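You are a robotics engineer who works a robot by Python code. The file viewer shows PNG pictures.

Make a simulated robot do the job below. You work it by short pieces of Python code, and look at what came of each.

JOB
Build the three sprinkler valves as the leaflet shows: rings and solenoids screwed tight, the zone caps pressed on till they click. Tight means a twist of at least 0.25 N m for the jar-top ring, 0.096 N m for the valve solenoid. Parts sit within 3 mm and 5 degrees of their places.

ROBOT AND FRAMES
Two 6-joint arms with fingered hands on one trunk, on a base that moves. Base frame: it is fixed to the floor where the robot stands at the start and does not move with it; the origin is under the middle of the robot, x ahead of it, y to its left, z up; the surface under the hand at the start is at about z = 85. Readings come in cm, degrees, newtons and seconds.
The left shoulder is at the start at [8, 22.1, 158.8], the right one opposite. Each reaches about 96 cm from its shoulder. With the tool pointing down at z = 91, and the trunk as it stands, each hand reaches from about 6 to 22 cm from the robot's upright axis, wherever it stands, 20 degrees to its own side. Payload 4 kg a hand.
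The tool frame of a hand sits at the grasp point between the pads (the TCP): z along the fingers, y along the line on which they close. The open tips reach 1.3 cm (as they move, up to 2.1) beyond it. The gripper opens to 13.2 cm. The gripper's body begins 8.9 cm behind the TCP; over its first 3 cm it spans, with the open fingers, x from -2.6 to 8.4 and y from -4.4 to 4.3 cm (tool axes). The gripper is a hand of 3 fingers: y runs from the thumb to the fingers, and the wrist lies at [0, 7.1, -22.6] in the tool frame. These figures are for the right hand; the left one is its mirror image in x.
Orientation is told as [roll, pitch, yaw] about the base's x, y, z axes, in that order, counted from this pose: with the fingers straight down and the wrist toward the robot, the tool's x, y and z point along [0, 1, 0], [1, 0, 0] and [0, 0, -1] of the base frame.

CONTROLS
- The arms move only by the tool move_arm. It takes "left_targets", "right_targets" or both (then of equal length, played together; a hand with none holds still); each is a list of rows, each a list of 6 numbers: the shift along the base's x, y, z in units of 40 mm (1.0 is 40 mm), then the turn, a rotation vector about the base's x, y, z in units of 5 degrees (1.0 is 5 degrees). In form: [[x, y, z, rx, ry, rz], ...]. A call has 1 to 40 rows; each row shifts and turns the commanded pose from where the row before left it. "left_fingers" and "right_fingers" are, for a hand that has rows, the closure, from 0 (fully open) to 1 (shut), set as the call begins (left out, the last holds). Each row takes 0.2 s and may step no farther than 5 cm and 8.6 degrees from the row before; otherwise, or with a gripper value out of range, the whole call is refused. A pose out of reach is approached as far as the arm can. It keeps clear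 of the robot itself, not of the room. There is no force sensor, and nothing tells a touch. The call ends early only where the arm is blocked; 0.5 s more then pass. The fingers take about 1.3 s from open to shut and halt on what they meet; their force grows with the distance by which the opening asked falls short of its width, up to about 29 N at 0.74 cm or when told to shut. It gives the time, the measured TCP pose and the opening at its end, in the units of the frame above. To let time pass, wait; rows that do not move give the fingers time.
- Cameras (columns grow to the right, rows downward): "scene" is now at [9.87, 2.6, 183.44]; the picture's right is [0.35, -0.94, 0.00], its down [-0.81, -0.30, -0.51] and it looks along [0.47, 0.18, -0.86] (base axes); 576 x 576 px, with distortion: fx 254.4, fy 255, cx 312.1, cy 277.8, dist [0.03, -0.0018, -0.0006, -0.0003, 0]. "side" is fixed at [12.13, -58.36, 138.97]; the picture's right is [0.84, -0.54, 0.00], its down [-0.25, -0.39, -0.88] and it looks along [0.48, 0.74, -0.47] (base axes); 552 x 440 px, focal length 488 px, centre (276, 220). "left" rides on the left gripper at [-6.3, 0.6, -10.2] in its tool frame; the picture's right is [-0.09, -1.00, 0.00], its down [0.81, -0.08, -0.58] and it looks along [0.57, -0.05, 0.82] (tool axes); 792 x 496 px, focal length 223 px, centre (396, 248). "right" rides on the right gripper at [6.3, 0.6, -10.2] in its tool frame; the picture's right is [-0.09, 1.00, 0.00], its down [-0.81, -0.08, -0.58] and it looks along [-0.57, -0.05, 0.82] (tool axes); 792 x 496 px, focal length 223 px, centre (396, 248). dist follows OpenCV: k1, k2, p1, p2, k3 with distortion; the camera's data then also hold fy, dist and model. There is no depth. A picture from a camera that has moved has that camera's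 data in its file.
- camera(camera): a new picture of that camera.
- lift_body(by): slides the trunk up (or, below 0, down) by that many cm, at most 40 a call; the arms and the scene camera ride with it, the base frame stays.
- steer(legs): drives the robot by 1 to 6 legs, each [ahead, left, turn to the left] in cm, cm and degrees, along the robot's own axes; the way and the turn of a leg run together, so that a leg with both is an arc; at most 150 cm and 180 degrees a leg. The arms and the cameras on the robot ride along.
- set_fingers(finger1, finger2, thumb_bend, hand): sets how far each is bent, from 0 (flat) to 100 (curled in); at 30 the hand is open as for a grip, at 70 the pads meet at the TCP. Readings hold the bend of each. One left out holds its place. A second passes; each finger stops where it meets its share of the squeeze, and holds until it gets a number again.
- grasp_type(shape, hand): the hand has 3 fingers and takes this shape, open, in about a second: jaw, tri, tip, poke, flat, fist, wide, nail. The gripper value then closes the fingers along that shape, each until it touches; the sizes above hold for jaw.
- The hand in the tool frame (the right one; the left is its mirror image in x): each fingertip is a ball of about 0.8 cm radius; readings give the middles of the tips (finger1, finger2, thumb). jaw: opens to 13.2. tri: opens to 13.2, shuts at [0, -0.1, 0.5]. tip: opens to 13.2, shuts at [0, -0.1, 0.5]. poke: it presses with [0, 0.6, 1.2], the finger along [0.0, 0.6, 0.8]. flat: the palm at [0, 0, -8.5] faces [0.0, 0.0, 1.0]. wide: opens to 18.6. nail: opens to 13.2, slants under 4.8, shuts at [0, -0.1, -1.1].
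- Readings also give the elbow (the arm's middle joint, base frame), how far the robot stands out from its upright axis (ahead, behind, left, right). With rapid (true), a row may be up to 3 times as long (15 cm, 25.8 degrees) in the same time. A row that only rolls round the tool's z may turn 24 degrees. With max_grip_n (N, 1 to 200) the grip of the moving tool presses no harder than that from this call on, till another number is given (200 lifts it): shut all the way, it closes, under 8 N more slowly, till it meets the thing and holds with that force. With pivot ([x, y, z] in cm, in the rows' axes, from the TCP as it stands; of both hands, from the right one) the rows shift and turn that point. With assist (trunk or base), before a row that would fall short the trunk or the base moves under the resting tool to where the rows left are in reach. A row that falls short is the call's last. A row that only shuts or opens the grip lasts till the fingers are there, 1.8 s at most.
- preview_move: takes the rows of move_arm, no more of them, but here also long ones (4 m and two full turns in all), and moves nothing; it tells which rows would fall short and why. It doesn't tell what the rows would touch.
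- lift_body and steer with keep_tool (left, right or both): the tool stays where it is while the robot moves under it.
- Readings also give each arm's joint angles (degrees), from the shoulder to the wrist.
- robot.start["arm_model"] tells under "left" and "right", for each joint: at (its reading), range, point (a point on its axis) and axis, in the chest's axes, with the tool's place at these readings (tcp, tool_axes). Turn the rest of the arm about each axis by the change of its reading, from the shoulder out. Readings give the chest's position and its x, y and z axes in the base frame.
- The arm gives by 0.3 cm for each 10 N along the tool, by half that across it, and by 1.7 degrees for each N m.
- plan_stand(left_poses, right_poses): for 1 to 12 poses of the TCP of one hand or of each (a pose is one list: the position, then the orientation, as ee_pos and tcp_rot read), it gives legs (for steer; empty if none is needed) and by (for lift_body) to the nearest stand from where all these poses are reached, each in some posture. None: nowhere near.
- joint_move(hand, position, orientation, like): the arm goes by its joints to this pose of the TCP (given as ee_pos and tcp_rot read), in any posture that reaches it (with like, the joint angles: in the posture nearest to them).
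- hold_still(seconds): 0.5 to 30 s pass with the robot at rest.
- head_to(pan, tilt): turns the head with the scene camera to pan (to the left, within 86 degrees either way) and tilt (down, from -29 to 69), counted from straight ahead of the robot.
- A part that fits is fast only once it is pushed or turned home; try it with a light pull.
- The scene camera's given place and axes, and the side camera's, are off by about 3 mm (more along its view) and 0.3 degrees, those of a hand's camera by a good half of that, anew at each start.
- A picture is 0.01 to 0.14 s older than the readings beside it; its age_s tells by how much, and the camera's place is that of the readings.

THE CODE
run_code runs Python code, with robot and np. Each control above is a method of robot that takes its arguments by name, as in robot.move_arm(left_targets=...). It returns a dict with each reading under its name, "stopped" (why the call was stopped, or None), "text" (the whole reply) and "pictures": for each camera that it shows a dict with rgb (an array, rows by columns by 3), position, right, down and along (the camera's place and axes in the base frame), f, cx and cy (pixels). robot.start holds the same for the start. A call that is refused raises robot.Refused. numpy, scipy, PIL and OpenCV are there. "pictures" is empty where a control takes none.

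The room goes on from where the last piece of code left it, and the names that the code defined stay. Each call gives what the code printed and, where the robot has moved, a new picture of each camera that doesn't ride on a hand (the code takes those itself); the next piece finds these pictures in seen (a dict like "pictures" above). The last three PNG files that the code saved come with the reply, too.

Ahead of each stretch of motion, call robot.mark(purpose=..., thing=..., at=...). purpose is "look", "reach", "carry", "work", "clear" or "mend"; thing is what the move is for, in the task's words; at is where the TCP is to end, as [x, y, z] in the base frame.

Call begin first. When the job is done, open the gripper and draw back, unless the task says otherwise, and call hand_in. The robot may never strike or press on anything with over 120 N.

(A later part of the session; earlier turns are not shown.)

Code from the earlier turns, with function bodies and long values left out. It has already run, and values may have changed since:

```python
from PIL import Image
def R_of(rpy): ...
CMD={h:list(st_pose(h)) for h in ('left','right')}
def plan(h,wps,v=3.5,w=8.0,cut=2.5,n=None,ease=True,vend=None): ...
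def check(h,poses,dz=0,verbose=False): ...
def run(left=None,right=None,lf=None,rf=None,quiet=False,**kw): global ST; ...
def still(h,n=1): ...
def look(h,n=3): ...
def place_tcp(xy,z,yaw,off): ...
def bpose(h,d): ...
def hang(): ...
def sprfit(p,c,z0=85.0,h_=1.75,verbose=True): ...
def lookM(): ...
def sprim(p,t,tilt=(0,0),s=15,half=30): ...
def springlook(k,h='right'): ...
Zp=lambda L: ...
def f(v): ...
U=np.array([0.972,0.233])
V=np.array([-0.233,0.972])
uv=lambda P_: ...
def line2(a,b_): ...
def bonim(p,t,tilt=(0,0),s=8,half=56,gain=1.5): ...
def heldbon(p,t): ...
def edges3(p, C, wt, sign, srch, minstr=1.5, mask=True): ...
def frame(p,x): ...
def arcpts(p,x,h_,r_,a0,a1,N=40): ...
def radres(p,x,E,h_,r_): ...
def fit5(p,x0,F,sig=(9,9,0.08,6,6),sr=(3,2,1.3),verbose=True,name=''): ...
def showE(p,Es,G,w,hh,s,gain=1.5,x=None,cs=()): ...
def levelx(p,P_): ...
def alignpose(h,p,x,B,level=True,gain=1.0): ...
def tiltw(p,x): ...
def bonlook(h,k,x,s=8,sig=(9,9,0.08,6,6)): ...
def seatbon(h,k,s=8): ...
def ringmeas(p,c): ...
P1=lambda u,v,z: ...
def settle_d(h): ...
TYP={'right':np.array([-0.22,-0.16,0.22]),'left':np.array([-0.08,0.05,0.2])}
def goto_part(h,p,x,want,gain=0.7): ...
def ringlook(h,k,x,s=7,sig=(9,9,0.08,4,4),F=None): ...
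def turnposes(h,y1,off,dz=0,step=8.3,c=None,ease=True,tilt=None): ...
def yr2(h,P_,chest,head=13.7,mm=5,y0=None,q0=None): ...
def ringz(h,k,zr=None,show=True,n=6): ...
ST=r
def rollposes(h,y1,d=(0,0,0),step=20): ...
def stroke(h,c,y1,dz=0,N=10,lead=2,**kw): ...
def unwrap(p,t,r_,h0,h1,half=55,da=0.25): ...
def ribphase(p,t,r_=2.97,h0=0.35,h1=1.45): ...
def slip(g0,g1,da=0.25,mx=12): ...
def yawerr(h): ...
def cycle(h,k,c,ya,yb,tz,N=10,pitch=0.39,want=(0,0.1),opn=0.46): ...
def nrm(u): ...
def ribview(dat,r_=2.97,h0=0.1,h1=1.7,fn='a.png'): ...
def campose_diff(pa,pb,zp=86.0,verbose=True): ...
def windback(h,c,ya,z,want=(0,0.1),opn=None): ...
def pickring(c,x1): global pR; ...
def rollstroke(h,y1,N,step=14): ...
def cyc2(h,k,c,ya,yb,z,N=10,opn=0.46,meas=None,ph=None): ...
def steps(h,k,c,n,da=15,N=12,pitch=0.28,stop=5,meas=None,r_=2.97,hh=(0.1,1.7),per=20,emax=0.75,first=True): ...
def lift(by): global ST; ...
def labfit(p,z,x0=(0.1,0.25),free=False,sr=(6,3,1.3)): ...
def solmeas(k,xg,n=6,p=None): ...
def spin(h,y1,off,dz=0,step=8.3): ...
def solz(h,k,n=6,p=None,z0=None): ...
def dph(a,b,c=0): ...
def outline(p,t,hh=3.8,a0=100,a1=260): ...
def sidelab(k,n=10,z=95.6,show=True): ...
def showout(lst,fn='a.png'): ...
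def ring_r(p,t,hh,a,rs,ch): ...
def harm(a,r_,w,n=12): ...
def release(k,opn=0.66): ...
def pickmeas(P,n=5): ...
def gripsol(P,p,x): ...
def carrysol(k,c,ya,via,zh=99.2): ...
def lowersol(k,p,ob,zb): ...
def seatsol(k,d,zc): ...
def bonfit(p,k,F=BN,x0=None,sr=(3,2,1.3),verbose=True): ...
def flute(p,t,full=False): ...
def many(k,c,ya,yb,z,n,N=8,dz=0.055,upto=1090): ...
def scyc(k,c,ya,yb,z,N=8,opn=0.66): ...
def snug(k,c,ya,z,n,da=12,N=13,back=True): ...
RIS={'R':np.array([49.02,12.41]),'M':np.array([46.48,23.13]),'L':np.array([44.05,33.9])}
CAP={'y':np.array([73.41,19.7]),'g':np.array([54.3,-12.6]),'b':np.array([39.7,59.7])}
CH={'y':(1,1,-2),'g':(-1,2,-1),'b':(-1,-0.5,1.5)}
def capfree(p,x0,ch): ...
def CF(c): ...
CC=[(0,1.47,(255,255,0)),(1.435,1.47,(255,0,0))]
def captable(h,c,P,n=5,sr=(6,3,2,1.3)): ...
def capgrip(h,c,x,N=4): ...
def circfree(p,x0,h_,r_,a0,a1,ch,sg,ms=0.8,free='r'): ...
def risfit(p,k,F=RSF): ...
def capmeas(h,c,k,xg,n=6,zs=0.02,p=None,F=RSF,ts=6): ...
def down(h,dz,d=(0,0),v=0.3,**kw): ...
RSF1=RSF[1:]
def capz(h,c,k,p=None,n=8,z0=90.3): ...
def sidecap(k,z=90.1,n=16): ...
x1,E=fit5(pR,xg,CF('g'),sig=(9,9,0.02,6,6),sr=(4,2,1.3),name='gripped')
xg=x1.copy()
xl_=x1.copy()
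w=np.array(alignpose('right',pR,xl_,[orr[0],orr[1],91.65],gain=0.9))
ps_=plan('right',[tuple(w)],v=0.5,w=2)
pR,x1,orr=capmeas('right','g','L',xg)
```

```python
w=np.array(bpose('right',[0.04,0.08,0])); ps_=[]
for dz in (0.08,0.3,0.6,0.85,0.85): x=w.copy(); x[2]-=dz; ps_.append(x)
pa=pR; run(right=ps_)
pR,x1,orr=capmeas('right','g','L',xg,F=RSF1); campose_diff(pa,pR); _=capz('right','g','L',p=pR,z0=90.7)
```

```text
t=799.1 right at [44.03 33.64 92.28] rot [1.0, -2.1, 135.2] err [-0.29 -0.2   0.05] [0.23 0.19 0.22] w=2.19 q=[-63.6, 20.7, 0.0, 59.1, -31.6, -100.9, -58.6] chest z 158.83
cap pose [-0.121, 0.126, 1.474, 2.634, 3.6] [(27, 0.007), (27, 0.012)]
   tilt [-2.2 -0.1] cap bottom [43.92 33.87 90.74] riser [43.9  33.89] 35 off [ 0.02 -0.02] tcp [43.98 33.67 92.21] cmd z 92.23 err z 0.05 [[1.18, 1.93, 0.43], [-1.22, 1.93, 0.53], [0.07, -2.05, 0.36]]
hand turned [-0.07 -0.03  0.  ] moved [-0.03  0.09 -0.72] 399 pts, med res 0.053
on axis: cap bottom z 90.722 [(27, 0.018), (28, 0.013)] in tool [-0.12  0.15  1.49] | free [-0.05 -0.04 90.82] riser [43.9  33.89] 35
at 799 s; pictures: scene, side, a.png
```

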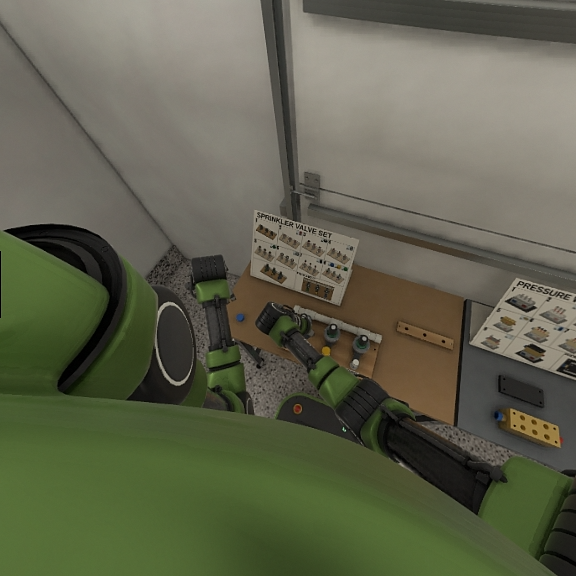

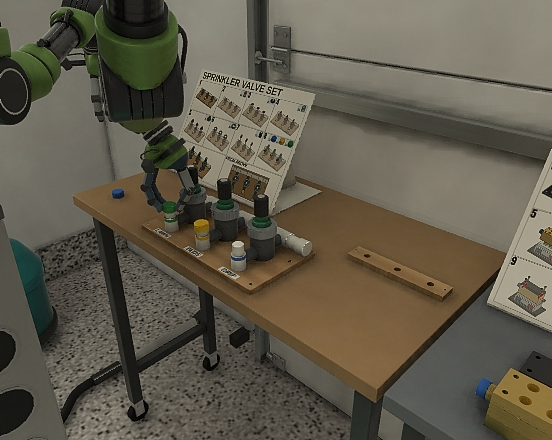

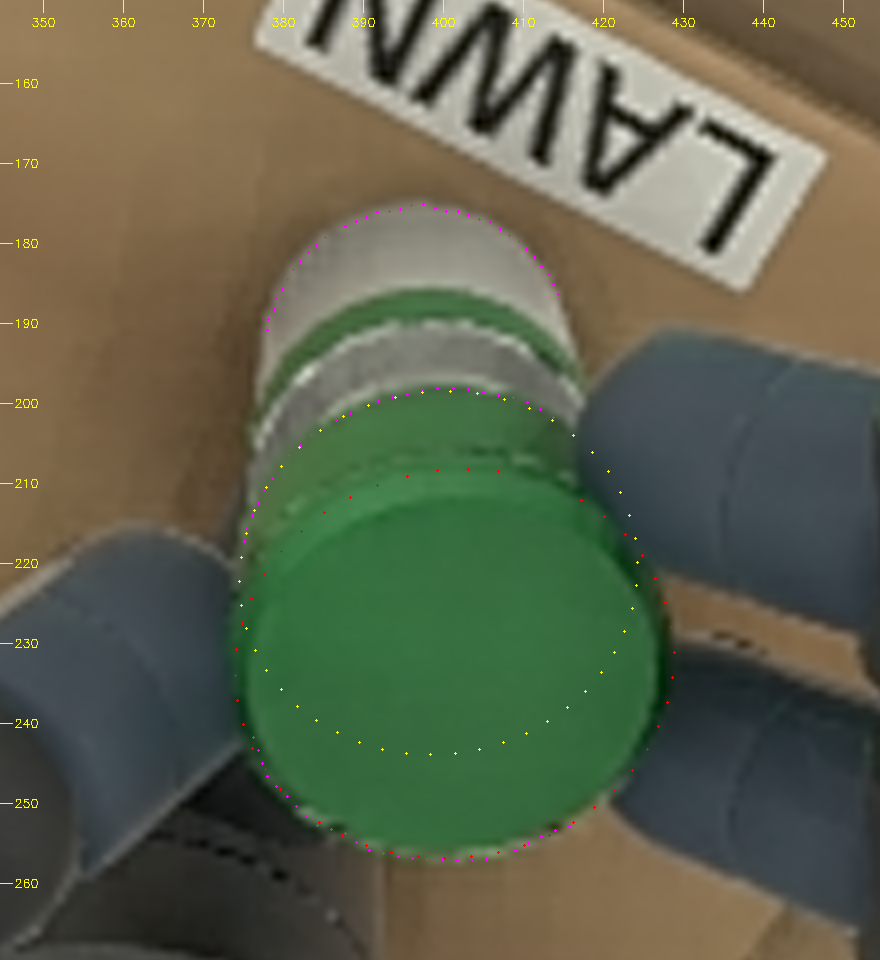

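```python
robot.mark(purpose='work',thing='green zone cap',at=[44.05,33.7,91.4])
run(right=still('right',1),rf=1.0,max_grip_n=29)
pa=pR; down('right',CMD['right'][0][2]-90.42,v=0.31)
pR,z,im=capz('right','g','L'); campose_diff(pa,pR); print(pR['tipsnow']); sL1,ia=sidecap('L',90.33); Image.fromarray(np.hstack([im,ia])).save('a.png')
```

```text
t=799.8 right at [44.08 33.62 92.26] rot [1.0, -2.1, 135.2] err [-0.24 -0.22  0.03] [0.23 0.19 0.22] w=2.13 q=[-63.6, 20.7, 0.0, 59.0, -31.6, -100.9, -58.5] chest z 158.64
t=801.4 right at [43.96 33.64 91.5 ] rot [0.7, -2.1, 135.1] err [-0.36 -0.2   1.08] [ 0.44 -0.02  0.11] w=2.28 q=[-63.4, 21.6, 0.0, 56.2, -31.5, -99.0, -57.6] chest z 158.74
on axis: cap bottom z 90.353 [(23, 0.006), (25, 0.0)] in tool [-0.04  0.2   1.1 ] | free [-0.   -0.01 90.37] riser [43.86 33.72] 35
hand turned [ 0.22 -0.18  0.02] moved [-0.    0.12 -0.59] 399 pts, med res 0.092
[[1.22, 1.71, 0.47], [-1.2, 1.82, 0.48], [-0.04, -1.76, 0.21]]
at 801 s; pictures: scene, side, a.png
```

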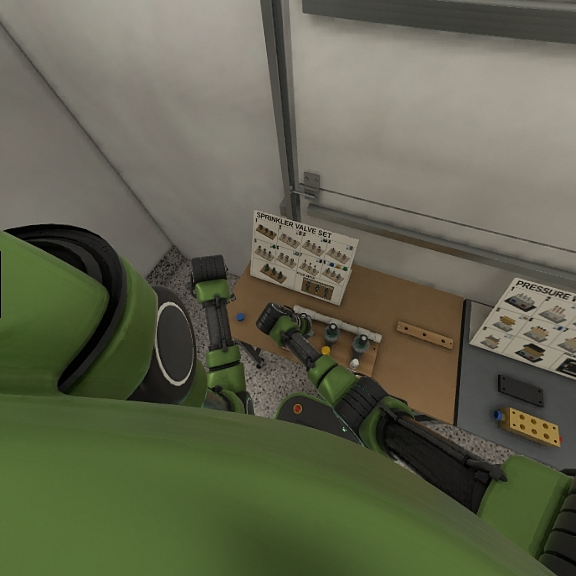

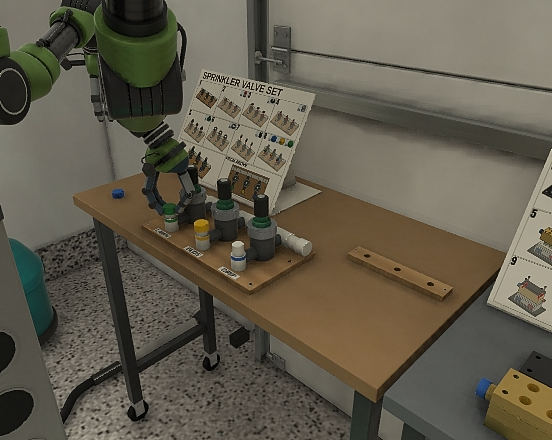

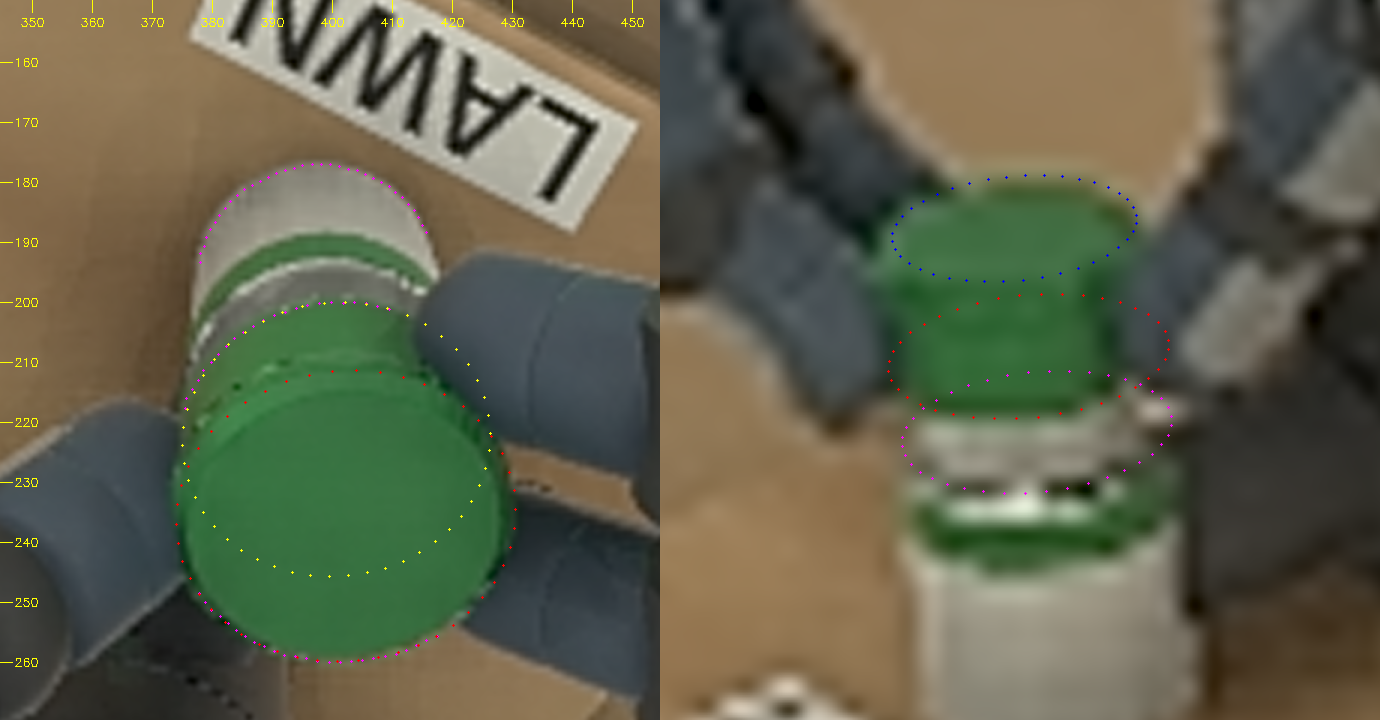

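```python
down('right',-1.2,v=0.6)
pa,z,im0=capz('right','g','L',n=5)
run(right=still('right',1),rf=1.0,max_grip_n=4)
down('right',-0.45,v=0.25)
pR,z,im=capz('right','g','L'); campose_diff(pa,pR); print(pR['tipsnow']); sL2,ia=sidecap('L',90.33); Image.fromarray(np.hstack([im,ia])).save('a.png')
```

```text
t=802.2 right at [44.12 33.47 91.59] rot [1.1, -2.2, 135.4] err [-0.2  -0.37 -0.03] [0.23 0.33 0.42] w=2.24 q=[-63.4, 21.1, 0.0, 57.3, -31.5, -99.7, -58.1] chest z 158.71
on axis: cap bottom z 90.374 [(24, 0.014), (24, 0.006)] in tool [-0.05  0.22  1.21] | free [-0.02 -0.03 90.43] riser [43.92 33.78] 35
t=802.9 right at [44.15 33.51 91.71] rot [0.9, -2.2, 135.2] err [-0.17 -0.33  0.09] [0.37 0.19 0.21] w=2.19 q=[-63.4, 21.1, 0.0, 57.4, -31.5, -99.7, -58.1] chest z 158.74
t=804.1 right at [43.94 33.58 91.97] rot [1.1, -2.1, 135.3] err [-0.38 -0.26 -0.1 ] [0.16 0.26 0.32] w=1.94 q=[-63.6, 20.8, 0.0, 58.2, -31.6, -100.3, -58.2] chest z 158.59
on axis: cap bottom z 90.374 [(25, 0.018), (25, 0.007)] in tool [-0.1   0.16  1.51] | free [-0.02 -0.03 90.42] riser [44.05 33.8 ] 35
hand turned [ 0.01 -0.1  -0.1 ] moved [-0.   -0.05  0.19] 400 pts, med res 0.042
[[1.25, 1.81, 0.64], [-1.23, 1.84, 0.57], [-0.02, -2.01, 0.47]]
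at 804 s; pictures: scene, side, a.png
```

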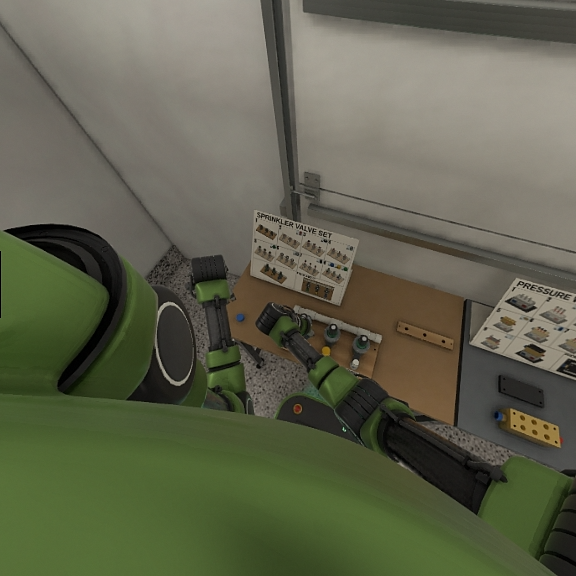

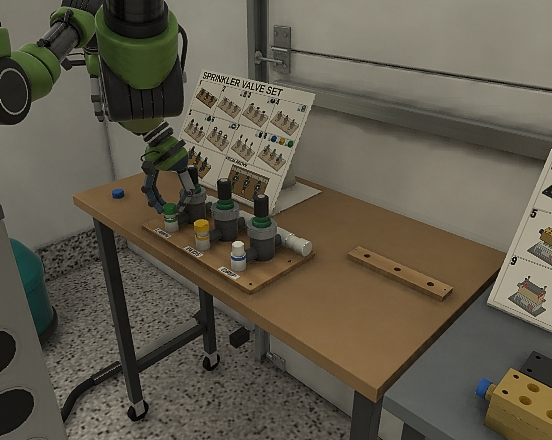

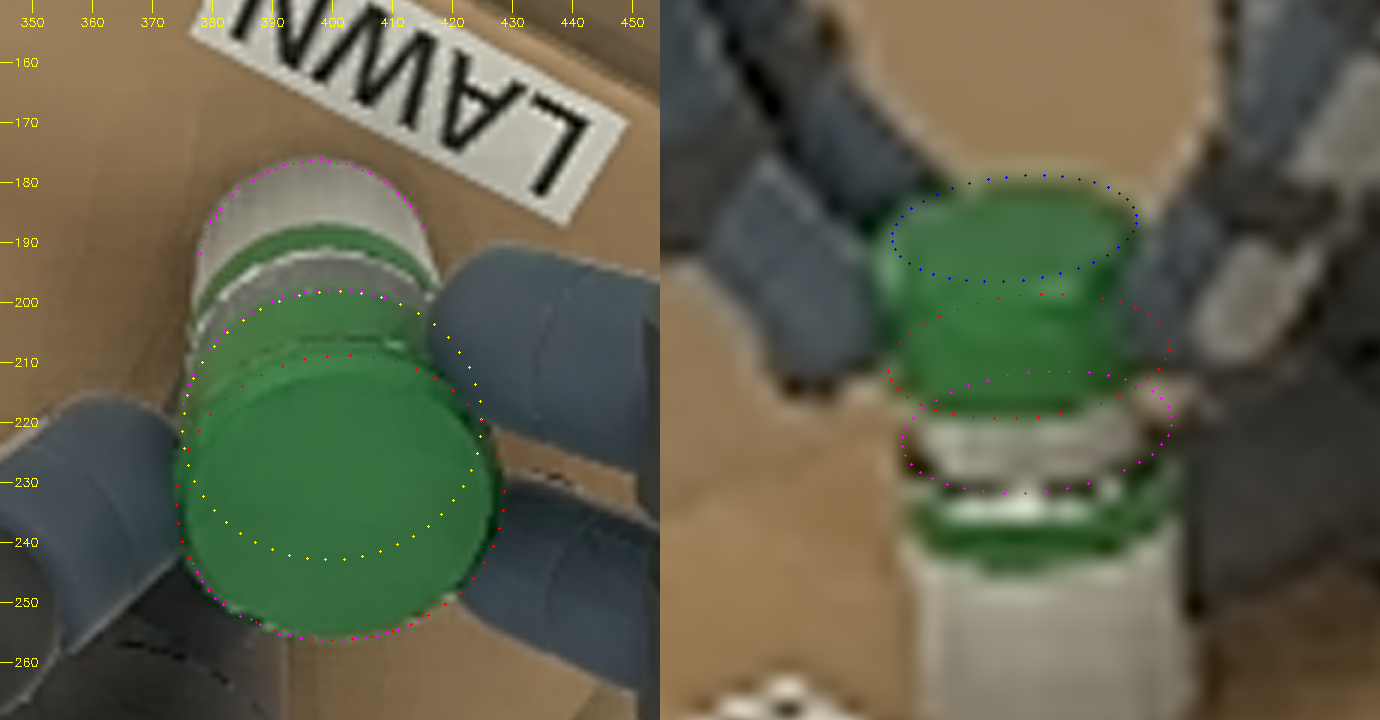

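```python
robot.mark(purpose='clear',thing='green zone cap',at=[58,-16,110])
run(right=still('right',1),rf=0.62,quiet=True)
c0=CMD['right'][0]
wr=[(c0[0],c0[1],97,137),(c0[0]-0.2,c0[1],103,147),(48,20,105,155),(58,-16,110,155)]
pr=plan('right',wr,v=3.8,w=7.5,cut=1.8); print(len(pr),check('right',pr))
CAP['b']=np.array([39.56,59.77]); Pb=CAP['b']-TYP['left'][:2]-(R_of([0,0,-110])@[0,0.17,0])[:2]
pl=plan('left',[(*Pb,93,-110),(*Pb,88.1,-110)],v=3.0,w=5); print(len(pl),check('left',pl+[np.array([*Pb,86.2,-110,0,0])]),CMD['left'][0])
nd=len(pr)+1-len(pl)-1; print(nd)
run(right=pr[:nd],quiet=True) if False else None
pl=still('left',nd)+pl+pl[-1:]*2
print(np.array(pr)[:,:4].round(1))
```

```text
18 ((np.float64(4.5), 3, array([ -64.,   13.,   88.,  -41., -111.,  -83.])), array([  20.,  -21.,  134.,  -12.,  -76., -162.]))
8 ((np.float64(12.2), 0, array([  34.,  -13.,  120.,  -14.,  -69., -160.])), array([  34.,  -12.,   87.,  -23.,  -40., -145.])) [ 40.64  60.41 106.74]
10
[[ 44.3  33.8  94.1 135.8]
 [ 44.3  33.8  97.9 138.6]
 [ 44.2  33.8 101.6 144.7]
 [ 44.9  31.  103.4 148.6]
 [ 45.9  27.5 103.9 150.7]
 [ 46.9  23.9 104.4 152.8]
 [ 47.9  20.3 105.  154.7]
 [ 48.9  16.7 105.5 155. ]
 [ 49.9  13.2 106.  155. ]
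 [ 50.9   9.6 106.4 155. ]
 [ 51.9   6.  106.9 155. ]
 [ 52.9   2.4 107.4 155. ]
 [ 53.9  -1.2 107.9 155. ]
 [ 54.9  -4.7 108.4 155. ]
 [ 55.9  -8.3 108.9 155. ]
 [ 56.9 -11.9 109.4 155. ]
 [ 57.7 -14.7 109.8 155. ]
 [ 58.  -16.  110.  155. ]]
at 805 s; pictures: scene, side
```

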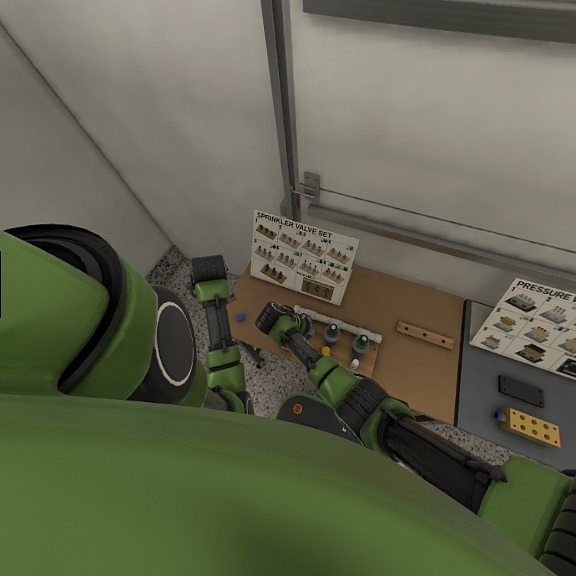

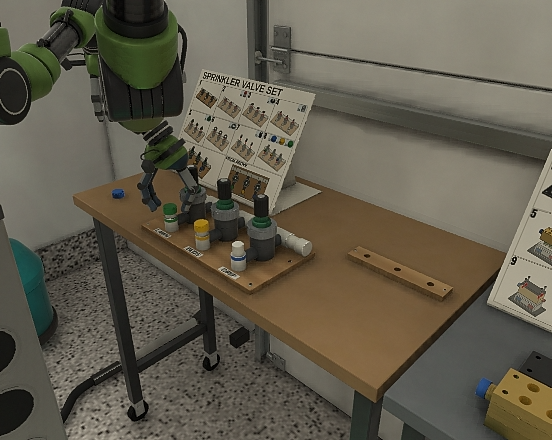

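```python
run(right=pr)
robot.mark(purpose='reach',thing='blue zone cap',at=[39.6,59.9,86.4])
pl=plan('left',[(*Pb,93,-110),(*Pb,88.1,-110)],v=3.2,w=5)
run(left=pl+pl[-1:]*2,lf=0.65)
pL,x1=captable('left','b',CAP['b'],n=6)
```

```text
t=810.1 right at [ 57.89 -16.2  110.22] rot [0.0, -0.2, 155.4] err [-0.11 -0.2   0.22] [0.08 0.18 0.4 ] w=5.05 q=[20.9, -20.9, 0.0, 134.9, -11.3, -75.7, -163.7] chest z 158.7
t=812.1 left at [39.68 59.75 88.06] rot [0.0, 0.3, -110.3] err [-0.02 -0.13 -0.04] [ 0.28 -0.1  -0.3 ] w=4.65 q=[34.0, -13.2, 0.0, 91.5, -21.1, -42.2, -146.6] chest z 158.7
cap pose [-0.014, 0.113, 3.195, 0.074, -0.194] [(35, 0.027), (45, 0.028)]
  at [39.68 59.67 85.07] tcp [39.73 59.76 88.27]
at 812 s; pictures: scene, side, a.png
```

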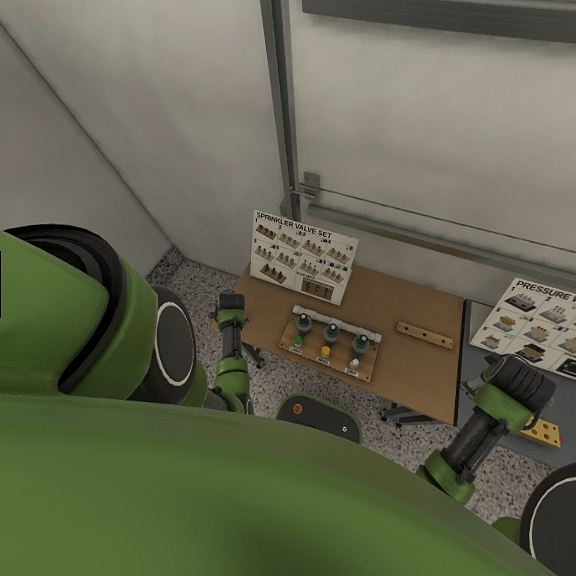

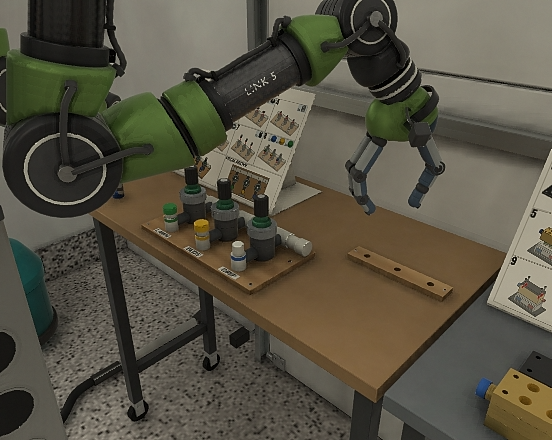

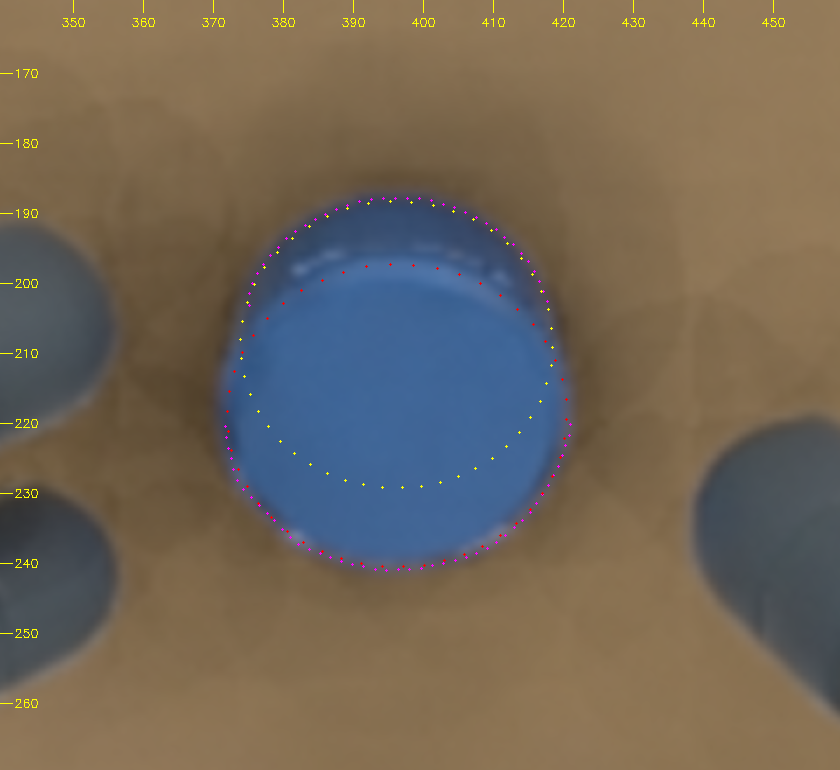

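```python
def CF(c):
    r_=1.5 if c=='b' else 1.47
    return [(0,r_,-70,70,CH[c],-1,0.8),(1.435,r_,90,270,CH[c],-1,0.8)]
Pb_=frame(pL,x1)[0][:2]
d=goto_part('left',pL,x1,(0,0.17,1.42),gain=0.3); d[2]=86.33-CMD['left'][0][2]; print(d)
ps_=plan('left',[bpose('left',d)],v=0.9); run(left=ps_+ps_[-1:])
pL,x1=captable('left','b',Pb_)
```

```text
[ 0.03  0.01 -1.77]
t=813.3 left at [39.56 59.81 86.42] rot [0.1, 0.2, -110.0] err [-0.17 -0.08  0.09] [ 0.15 -0.16 -0.  ] w=4.65 q=[34.3, -12.3, 0.0, 87.8, -22.1, -39.6, -145.4] chest z 158.7
cap pose [0.027, 0.185, 1.494, 0.159, -0.108] [(35, -0.012), (45, -0.018)]
  at [39.62 59.64 84.99] tcp [39.65 59.82 86.49]
at 813 s; pictures: scene, side, a.png
```

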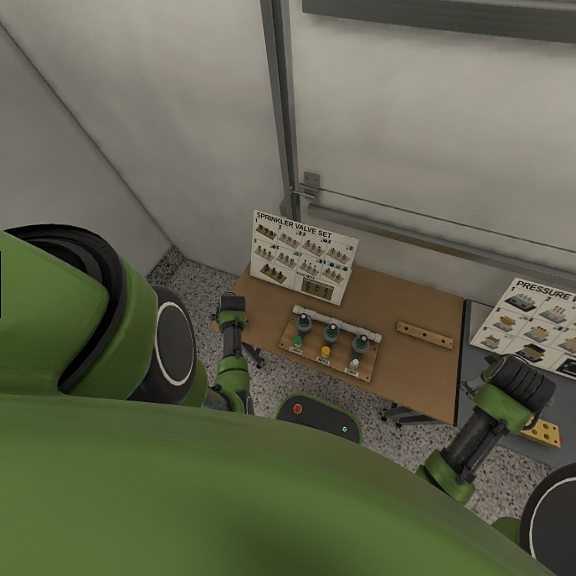

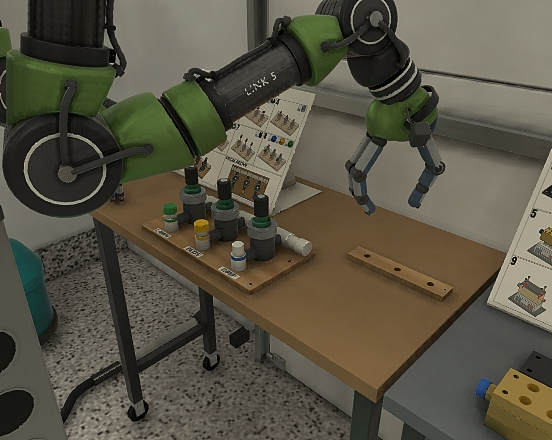

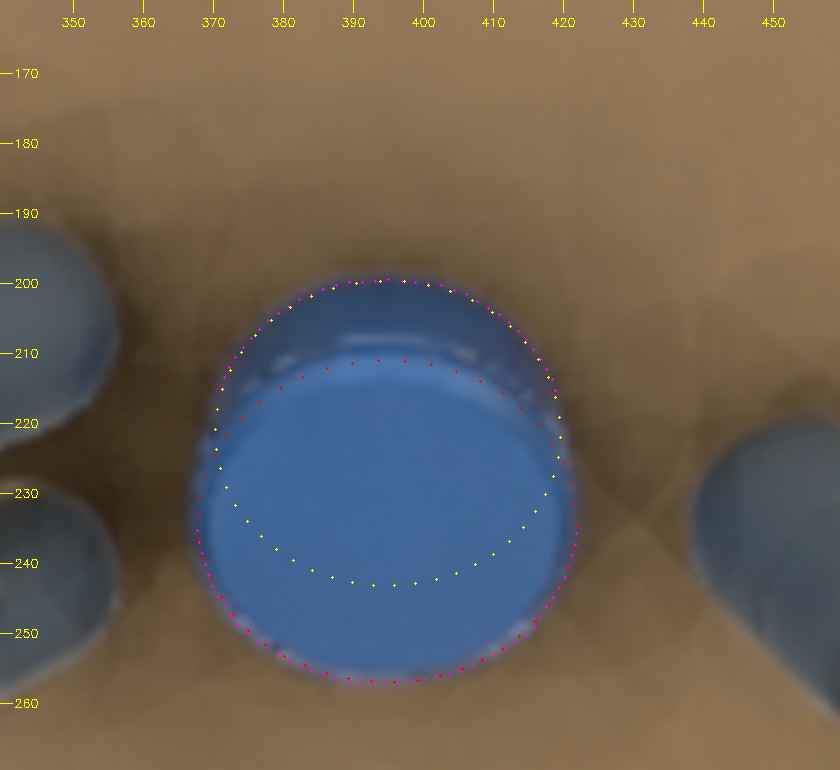

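```python
def CF(c):
    r_=1.485 if c=='b' else 1.47
    return [(0,r_,-70,70,CH[c],-1,0.8),(1.435,r_,90,270,CH[c],-1,0.8)]
run(left=still('left',3),lf=1.0,max_grip_n=4)
x1[2]=1.46
pL=look('left',6); print(pL['tipsnow']); x1,E=fit5(pL,x1,CF('b'),sig=(9,9,0.02,6,6),sr=(4,2,1.3),name='gripped'); print(tiltw(pL,x1))
Image.fromarray(showE(pL,E,(340,160),120,110,7,x=x1,cs=CC,gain=1.3)).save('a.png')
xg=x1.copy(); c0=CMD['left'][0]; ye=-110
Pt=place_tcp(RIS['R']-np.array([-0.1,-0.0]),93.7,ye,xg[:2]); A=RIS['L']-3.0*U+3*V; B=RIS['M']-3.0*U-3*V
wps=[(c0[0],c0[1],90.5,-110),(*A,96.2,-112),(*B,96.2,-112),(*Pt[:2],95.8,ye),(*Pt,ye)]
ps_=[np.array([*(c0+[0,0,0.7]),-110,0,0])]; sv=CMD['left'][0].copy(); CMD['left'][0]=ps_[0][:3].copy(); ps_+=plan('left',wps,v=3.5,w=7.5,cut=1.8); CMD['left'][0]=sv
print(np.array(ps_)[:,:4].round(1),check('left',ps_+[np.array([*Pt[:2],90.2,ye,0,0])]),ST['left_elbow'] if 'left_elbow' in ST else [k for k in ST if 'elbow' in k],ST.get('right_elbow'))
```

```text
t=815.2 left at [39.56 59.82 86.43] rot [0.1, 0.1, -110.2] err [-0.17 -0.07  0.1 ] [ 0.06 -0.13 -0.2 ] w=2.3 q=[34.3, -12.3, 0.0, 87.9, -22.1, -39.6, -145.4] chest z 158.7
[[-1.23, 1.96, 0.51], [1.19, 2.02, 0.65], [0.07, -1.99, 0.41]]
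gripped pose [0.015, 0.246, 1.461, 1.538, 0.636] [(25, 0.0), (27, -0.006)]
[ 1.  -1.2]
[[  39.7   59.9   87.  -110. ]
 [  39.7   59.9   88.9 -110. ]
 [  39.8   57.6   91.1 -110.2]
 [  39.9   54.2   91.9 -110.5]
 [  40.    50.8   92.7 -110.8]
 [  40.1   47.4   93.5 -111. ]
 [  40.2   44.1   94.3 -111.3]
 [  40.3   40.7   95.1 -111.6]
 [  40.4   37.3   95.9 -111.9]
 [  40.9   33.9   96.2 -112. ]
 [  41.7   30.5   96.2 -112. ]
 [  42.5   27.1   96.2 -112. ]
 [  43.3   23.8   96.2 -112. ]
 [  44.1   20.4   96.2 -112. ]
 [  45.8   17.4   96.1 -111.4]
 [  47.8   14.6   95.9 -110.6]
 [  49.2   12.7   94.9 -110. ]
 [  49.2   12.6   93.7 -110. ]] ((np.float64(10.1), 15, array([ -55.,   -2.,   94.,  -38., -105.,  -75.])), array([-56.,   3.,  79., -37., -98., -67.])) [15.61, 29.15, 121.43] [18.91, -8.98, 122.25]
at 815 s; pictures: scene, side, a.png
```

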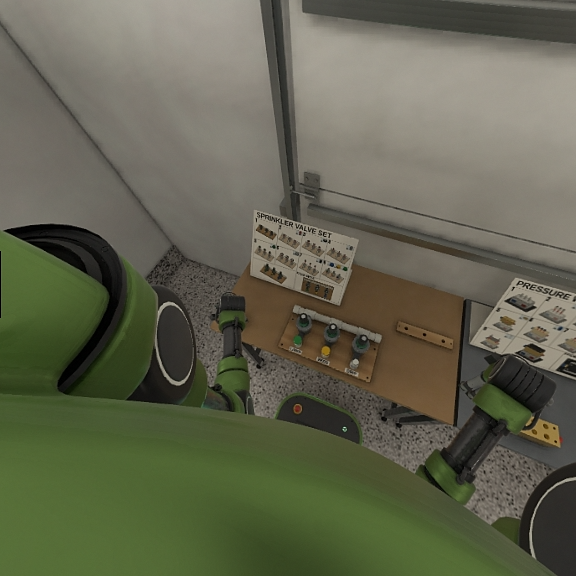

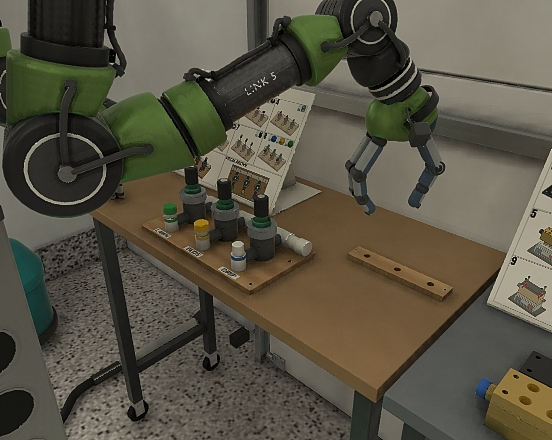

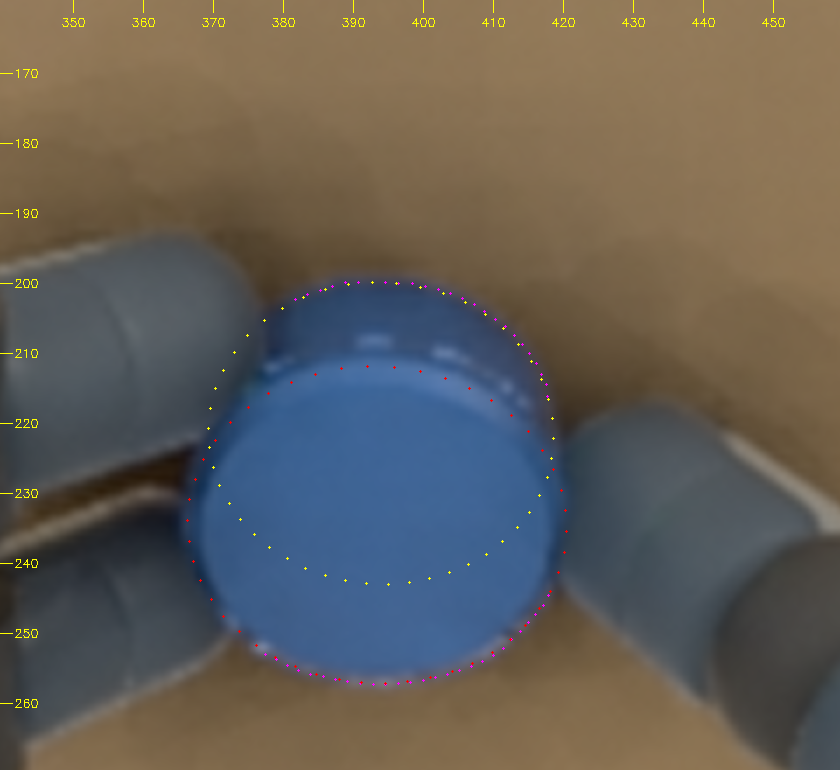

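```python
B=RIS['M']-3.0*U-7.5*V
wps=[(c0[0],c0[1],90.5,-110),(*A,96.2,-111),(*B,96.2,-111),(*Pt[:2],95.8,ye),(*Pt,ye)]
ps_=[np.array([*(c0+[0,0,0.7]),-110,0,0])]; sv=CMD['left'][0].copy(); CMD['left'][0]=ps_[0][:3].copy(); ps_+=plan('left',wps,v=3.5,w=7.5,cut=1.8); CMD['left'][0]=sv
w_=check('left',ps_); print(np.array(ps_)[-7:,:4].round(1),w_); assert w_[0][0]>4
robot.mark(purpose='carry',thing='blue zone cap',at=[49.1,12.6,92.4])
run(left=ps_+ps_[-1:]*2)
pL,x1,orr=capmeas('left','b','R',xg)
```

```text
[[  42.6   26.8   96.2 -111. ]
 [  43.4   23.4   96.2 -111. ]
 [  44.2   20.    96.2 -111. ]
 [  45.    16.6   96.2 -111. ]
 [  47.2   13.9   96.  -110.5]
 [  49.2   12.7   94.9 -110. ]
 [  49.2   12.6   93.7 -110. ]] ((np.float64(9.1), 15, array([ -57.,   -3.,   95.,  -38., -106.,  -74.])), array([ -56.,    2.,   86.,  -37., -102.,  -71.]))
t=820.3 left at [49.22 12.65 93.78] rot [0.0, 0.2, -110.0] err [0.03 0.   0.08] [ 0.19 -0.07 -0.  ] w=2.2 q=[-56.6, 1.4, 0.0, 86.8, -37.6, -103.1, -70.8] chest z 158.68
cap pose [-0.012, 0.209, 1.461, 5.681, 0.415] [(25, -0.0), (27, -0.001)]
   tilt [ 5.1 -2.5] cap bottom [49.16 12.49 92.63] riser [49.07 12.3 ] 72 off [0.09 0.19] tcp [49.24 12.68 94.09] cmd z 93.7 err z 0.08 [[-1.22, 1.9, 0.44], [1.22, 2.07, 0.46], [0.07, -1.99, 0.41]]
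at 820 s; pictures: scene, side, a.png
```

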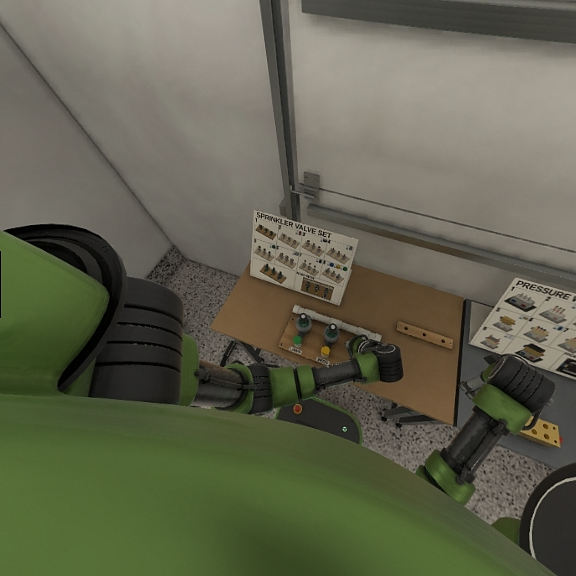

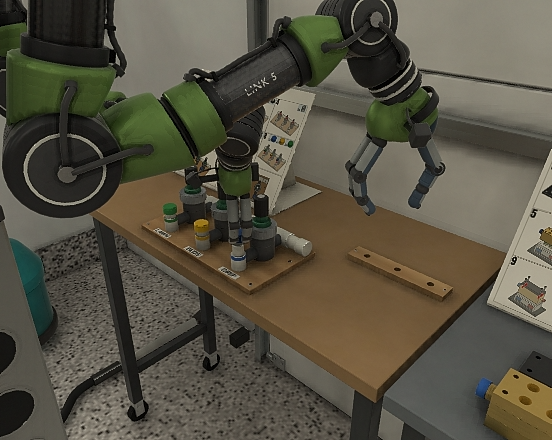

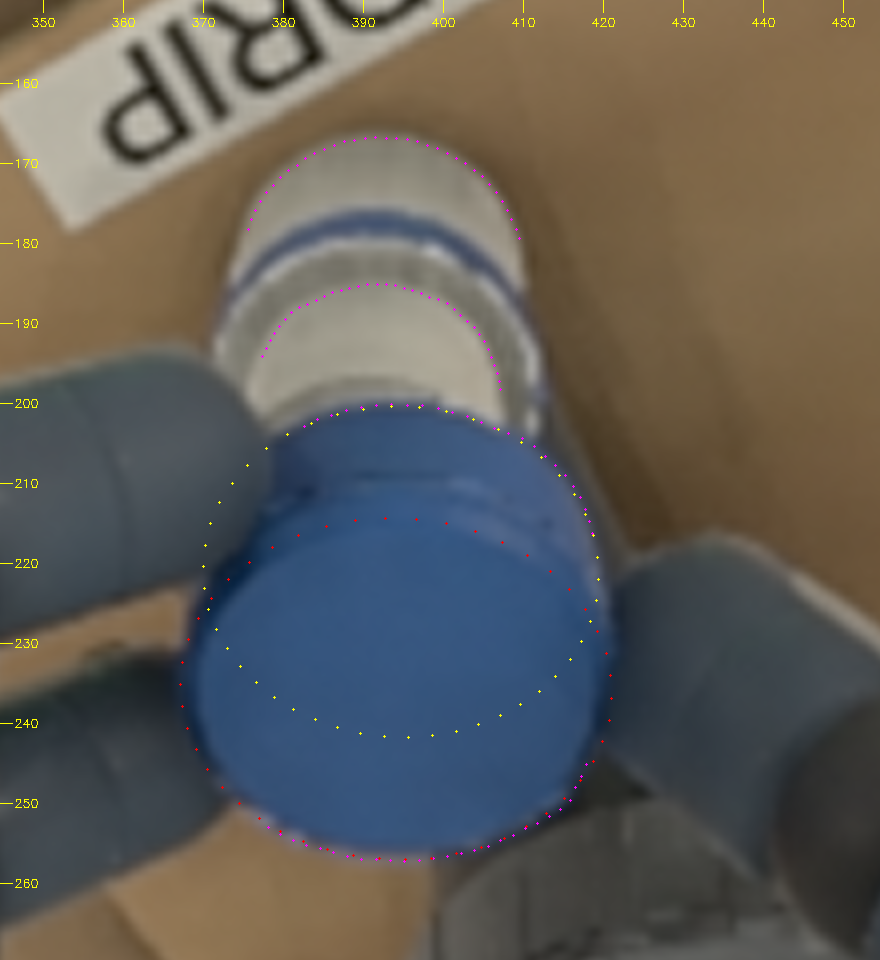

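```python
def fixz(p,z):
    q=dict(p); dz=z-p['tcp'][2]; q['tcp']=p['tcp']+[0,0,dz]; q['position']=np.array(p['position'])+[0,0,dz]; return q
xg=np.array([0.02,0.215,1.46,2.5,0.5])
_,x1,orr=capmeas('left','b','R',xg,p=fixz(pL,93.87),ts=1.0); q=fixz(pL,93.87)
xl_=x1.copy(); xl_[3:]=[2.0,0.5]
w=np.array(alignpose('left',q,xl_,[orr[0],orr[1],91.65],gain=0.85)); w[2]=92.98; print(w.round(2),CMD['left'][0])
ps_=plan('left',[tuple(w)],v=0.5,w=2); print(check('left',ps_)); run(left=ps_+ps_[-1:])
pL=look('left',6); zt=(pL['tcp'][2]+ST['left_ee_pos'][2]+w[2]+0.12)/3
_,x1,orr=capmeas('left','b','R',xg,p=fixz(pL,zt),ts=1.0)
```

```text
cap pose [0.01, 0.206, 1.466, 2.871, 0.514] [(25, -0.012), (27, -0.014)]
   tilt [ 2.5 -1.7] cap bottom [49.18 12.48 92.4 ] riser [49.   12.32] 72 off [0.18 0.17] tcp [49.24 12.68 93.87] cmd z 93.7 err z 0.08 [[-1.22, 1.9, 0.44], [1.22, 2.07, 0.46], [0.07, -1.99, 0.41]]
[  49.01   12.53   92.98 -110.01    2.01   -0.73] [49.19 12.65 93.7 ]
((np.float64(13.2), 0, array([ -56.,    1.,   86.,  -37., -102.,  -70.])), array([ -56.,    0.,   87.,  -37., -100.,  -69.]))
t=821.2 left at [49.07 12.55 93.16] rot [1.9, -0.5, -109.8] err [0.06 0.02 0.18] [0.25 0.03 0.21] w=2.2 q=[-56.9, 0.3, 0.0, 87.0, -37.2, -101.1, -68.7] chest z 158.68
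cap pose [0.014, 0.216, 1.469, 3.16, 0.525] [(25, -0.013), (27, -0.014)]
   tilt [ 1.2 -0.4] cap bottom [48.99 12.27 91.75] riser [48.97 12.29] 72 off [ 0.02 -0.02] tcp [49.01 12.51 93.22] cmd z 92.98 err z 0.18 [[-1.22, 1.9, 0.44], [1.22, 2.07, 0.46], [0.07, -1.99, 0.41]]
at 821 s; pictures: scene, side, a.png
```

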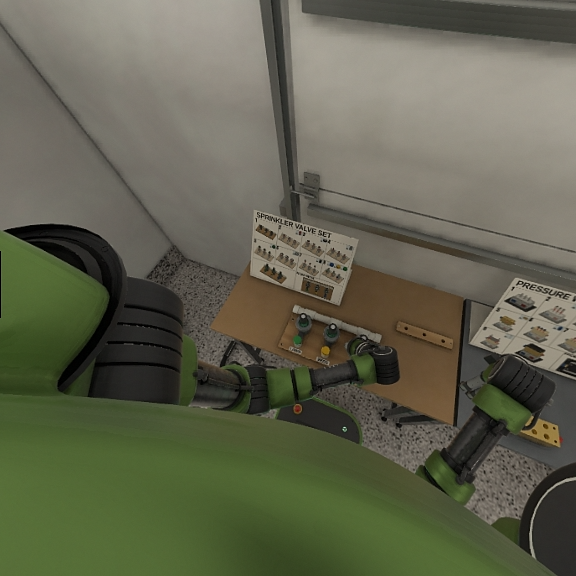

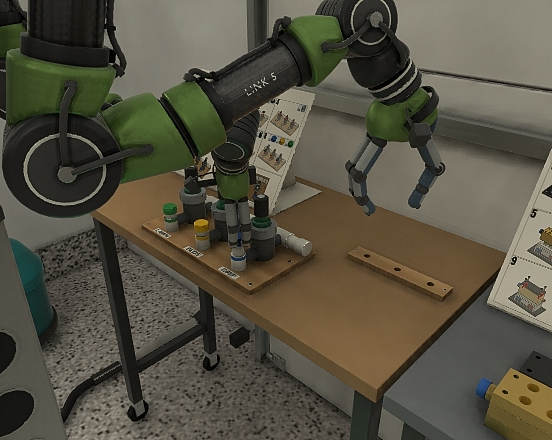

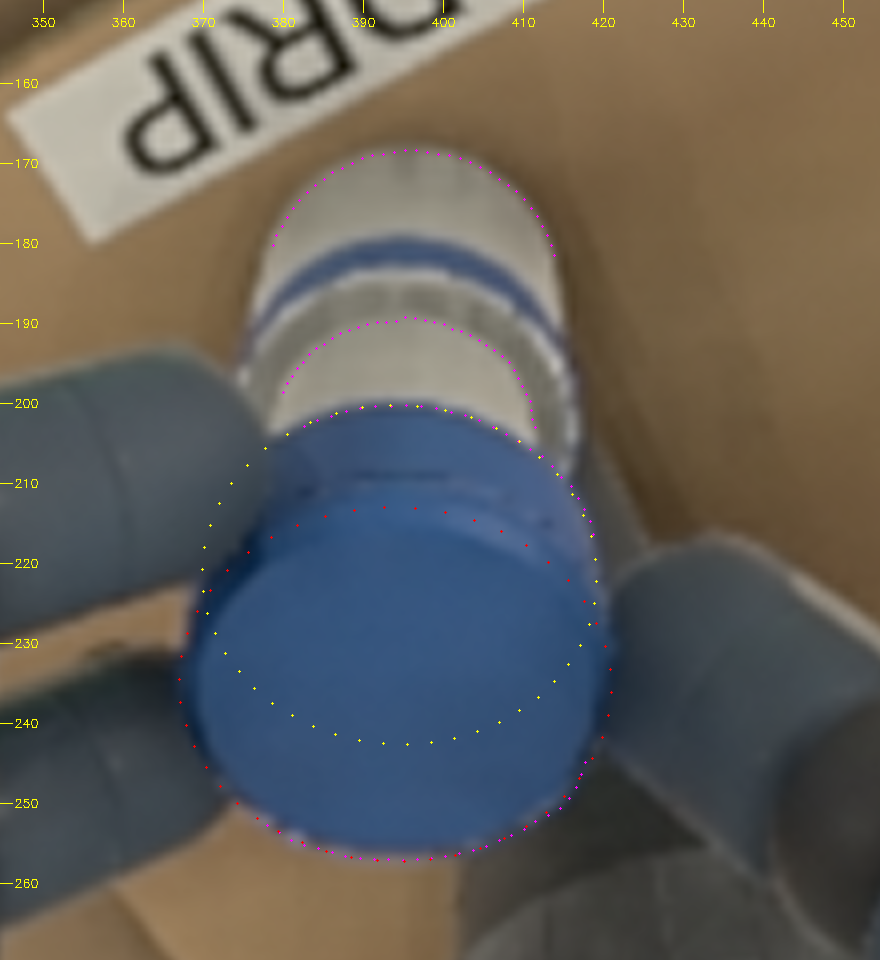

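```python
xg=x1.copy(); pa=pL; down('left',0.95,v=0.32)
pL=look('left',6); _,x1,orr=capmeas('left','b','R',xg,p=pL,ts=2.0,F=RSF1); campose_diff(pa,pL); _=capz('left','b','R',p=pL,z0=90.8)
```

```text
t=822.2 left at [49.03 12.57 91.99] rot [1.8, -0.5, -109.8] err [ 0.02  0.04 -0.04] [0.28 0.12 0.21] w=2.23 q=[-56.9, 0.5, 0.0, 84.9, -36.9, -99.5, -67.7] chest z 158.68
cap pose [-0.017, 0.224, 1.471, 5.429, 0.548] [(25, -0.006), (27, -0.0)]
   tilt [ 3.4 -1.1] cap bottom [49.01 12.25 90.69] riser [49.05 12.22] 35 off [-0.04  0.03] tcp [49.07 12.49 92.16] cmd z 92.03 err z -0.04 [[-1.22, 1.9, 0.44], [1.22, 2.07, 0.46], [0.07, -1.99, 0.41]]
hand turned [ 0.03  0.06 -0.02] moved [-0.02 -0.   -1.06] 398 pts, med res 0.041
on axis: cap bottom z 90.658 [(25, -0.012), (27, -0.008)] in tool [0.03 0.24 1.5 ] | free [ 0.05  0.02 90.59] riser [49.05 12.22] 35
at 822 s; pictures: scene, side, a.png
```

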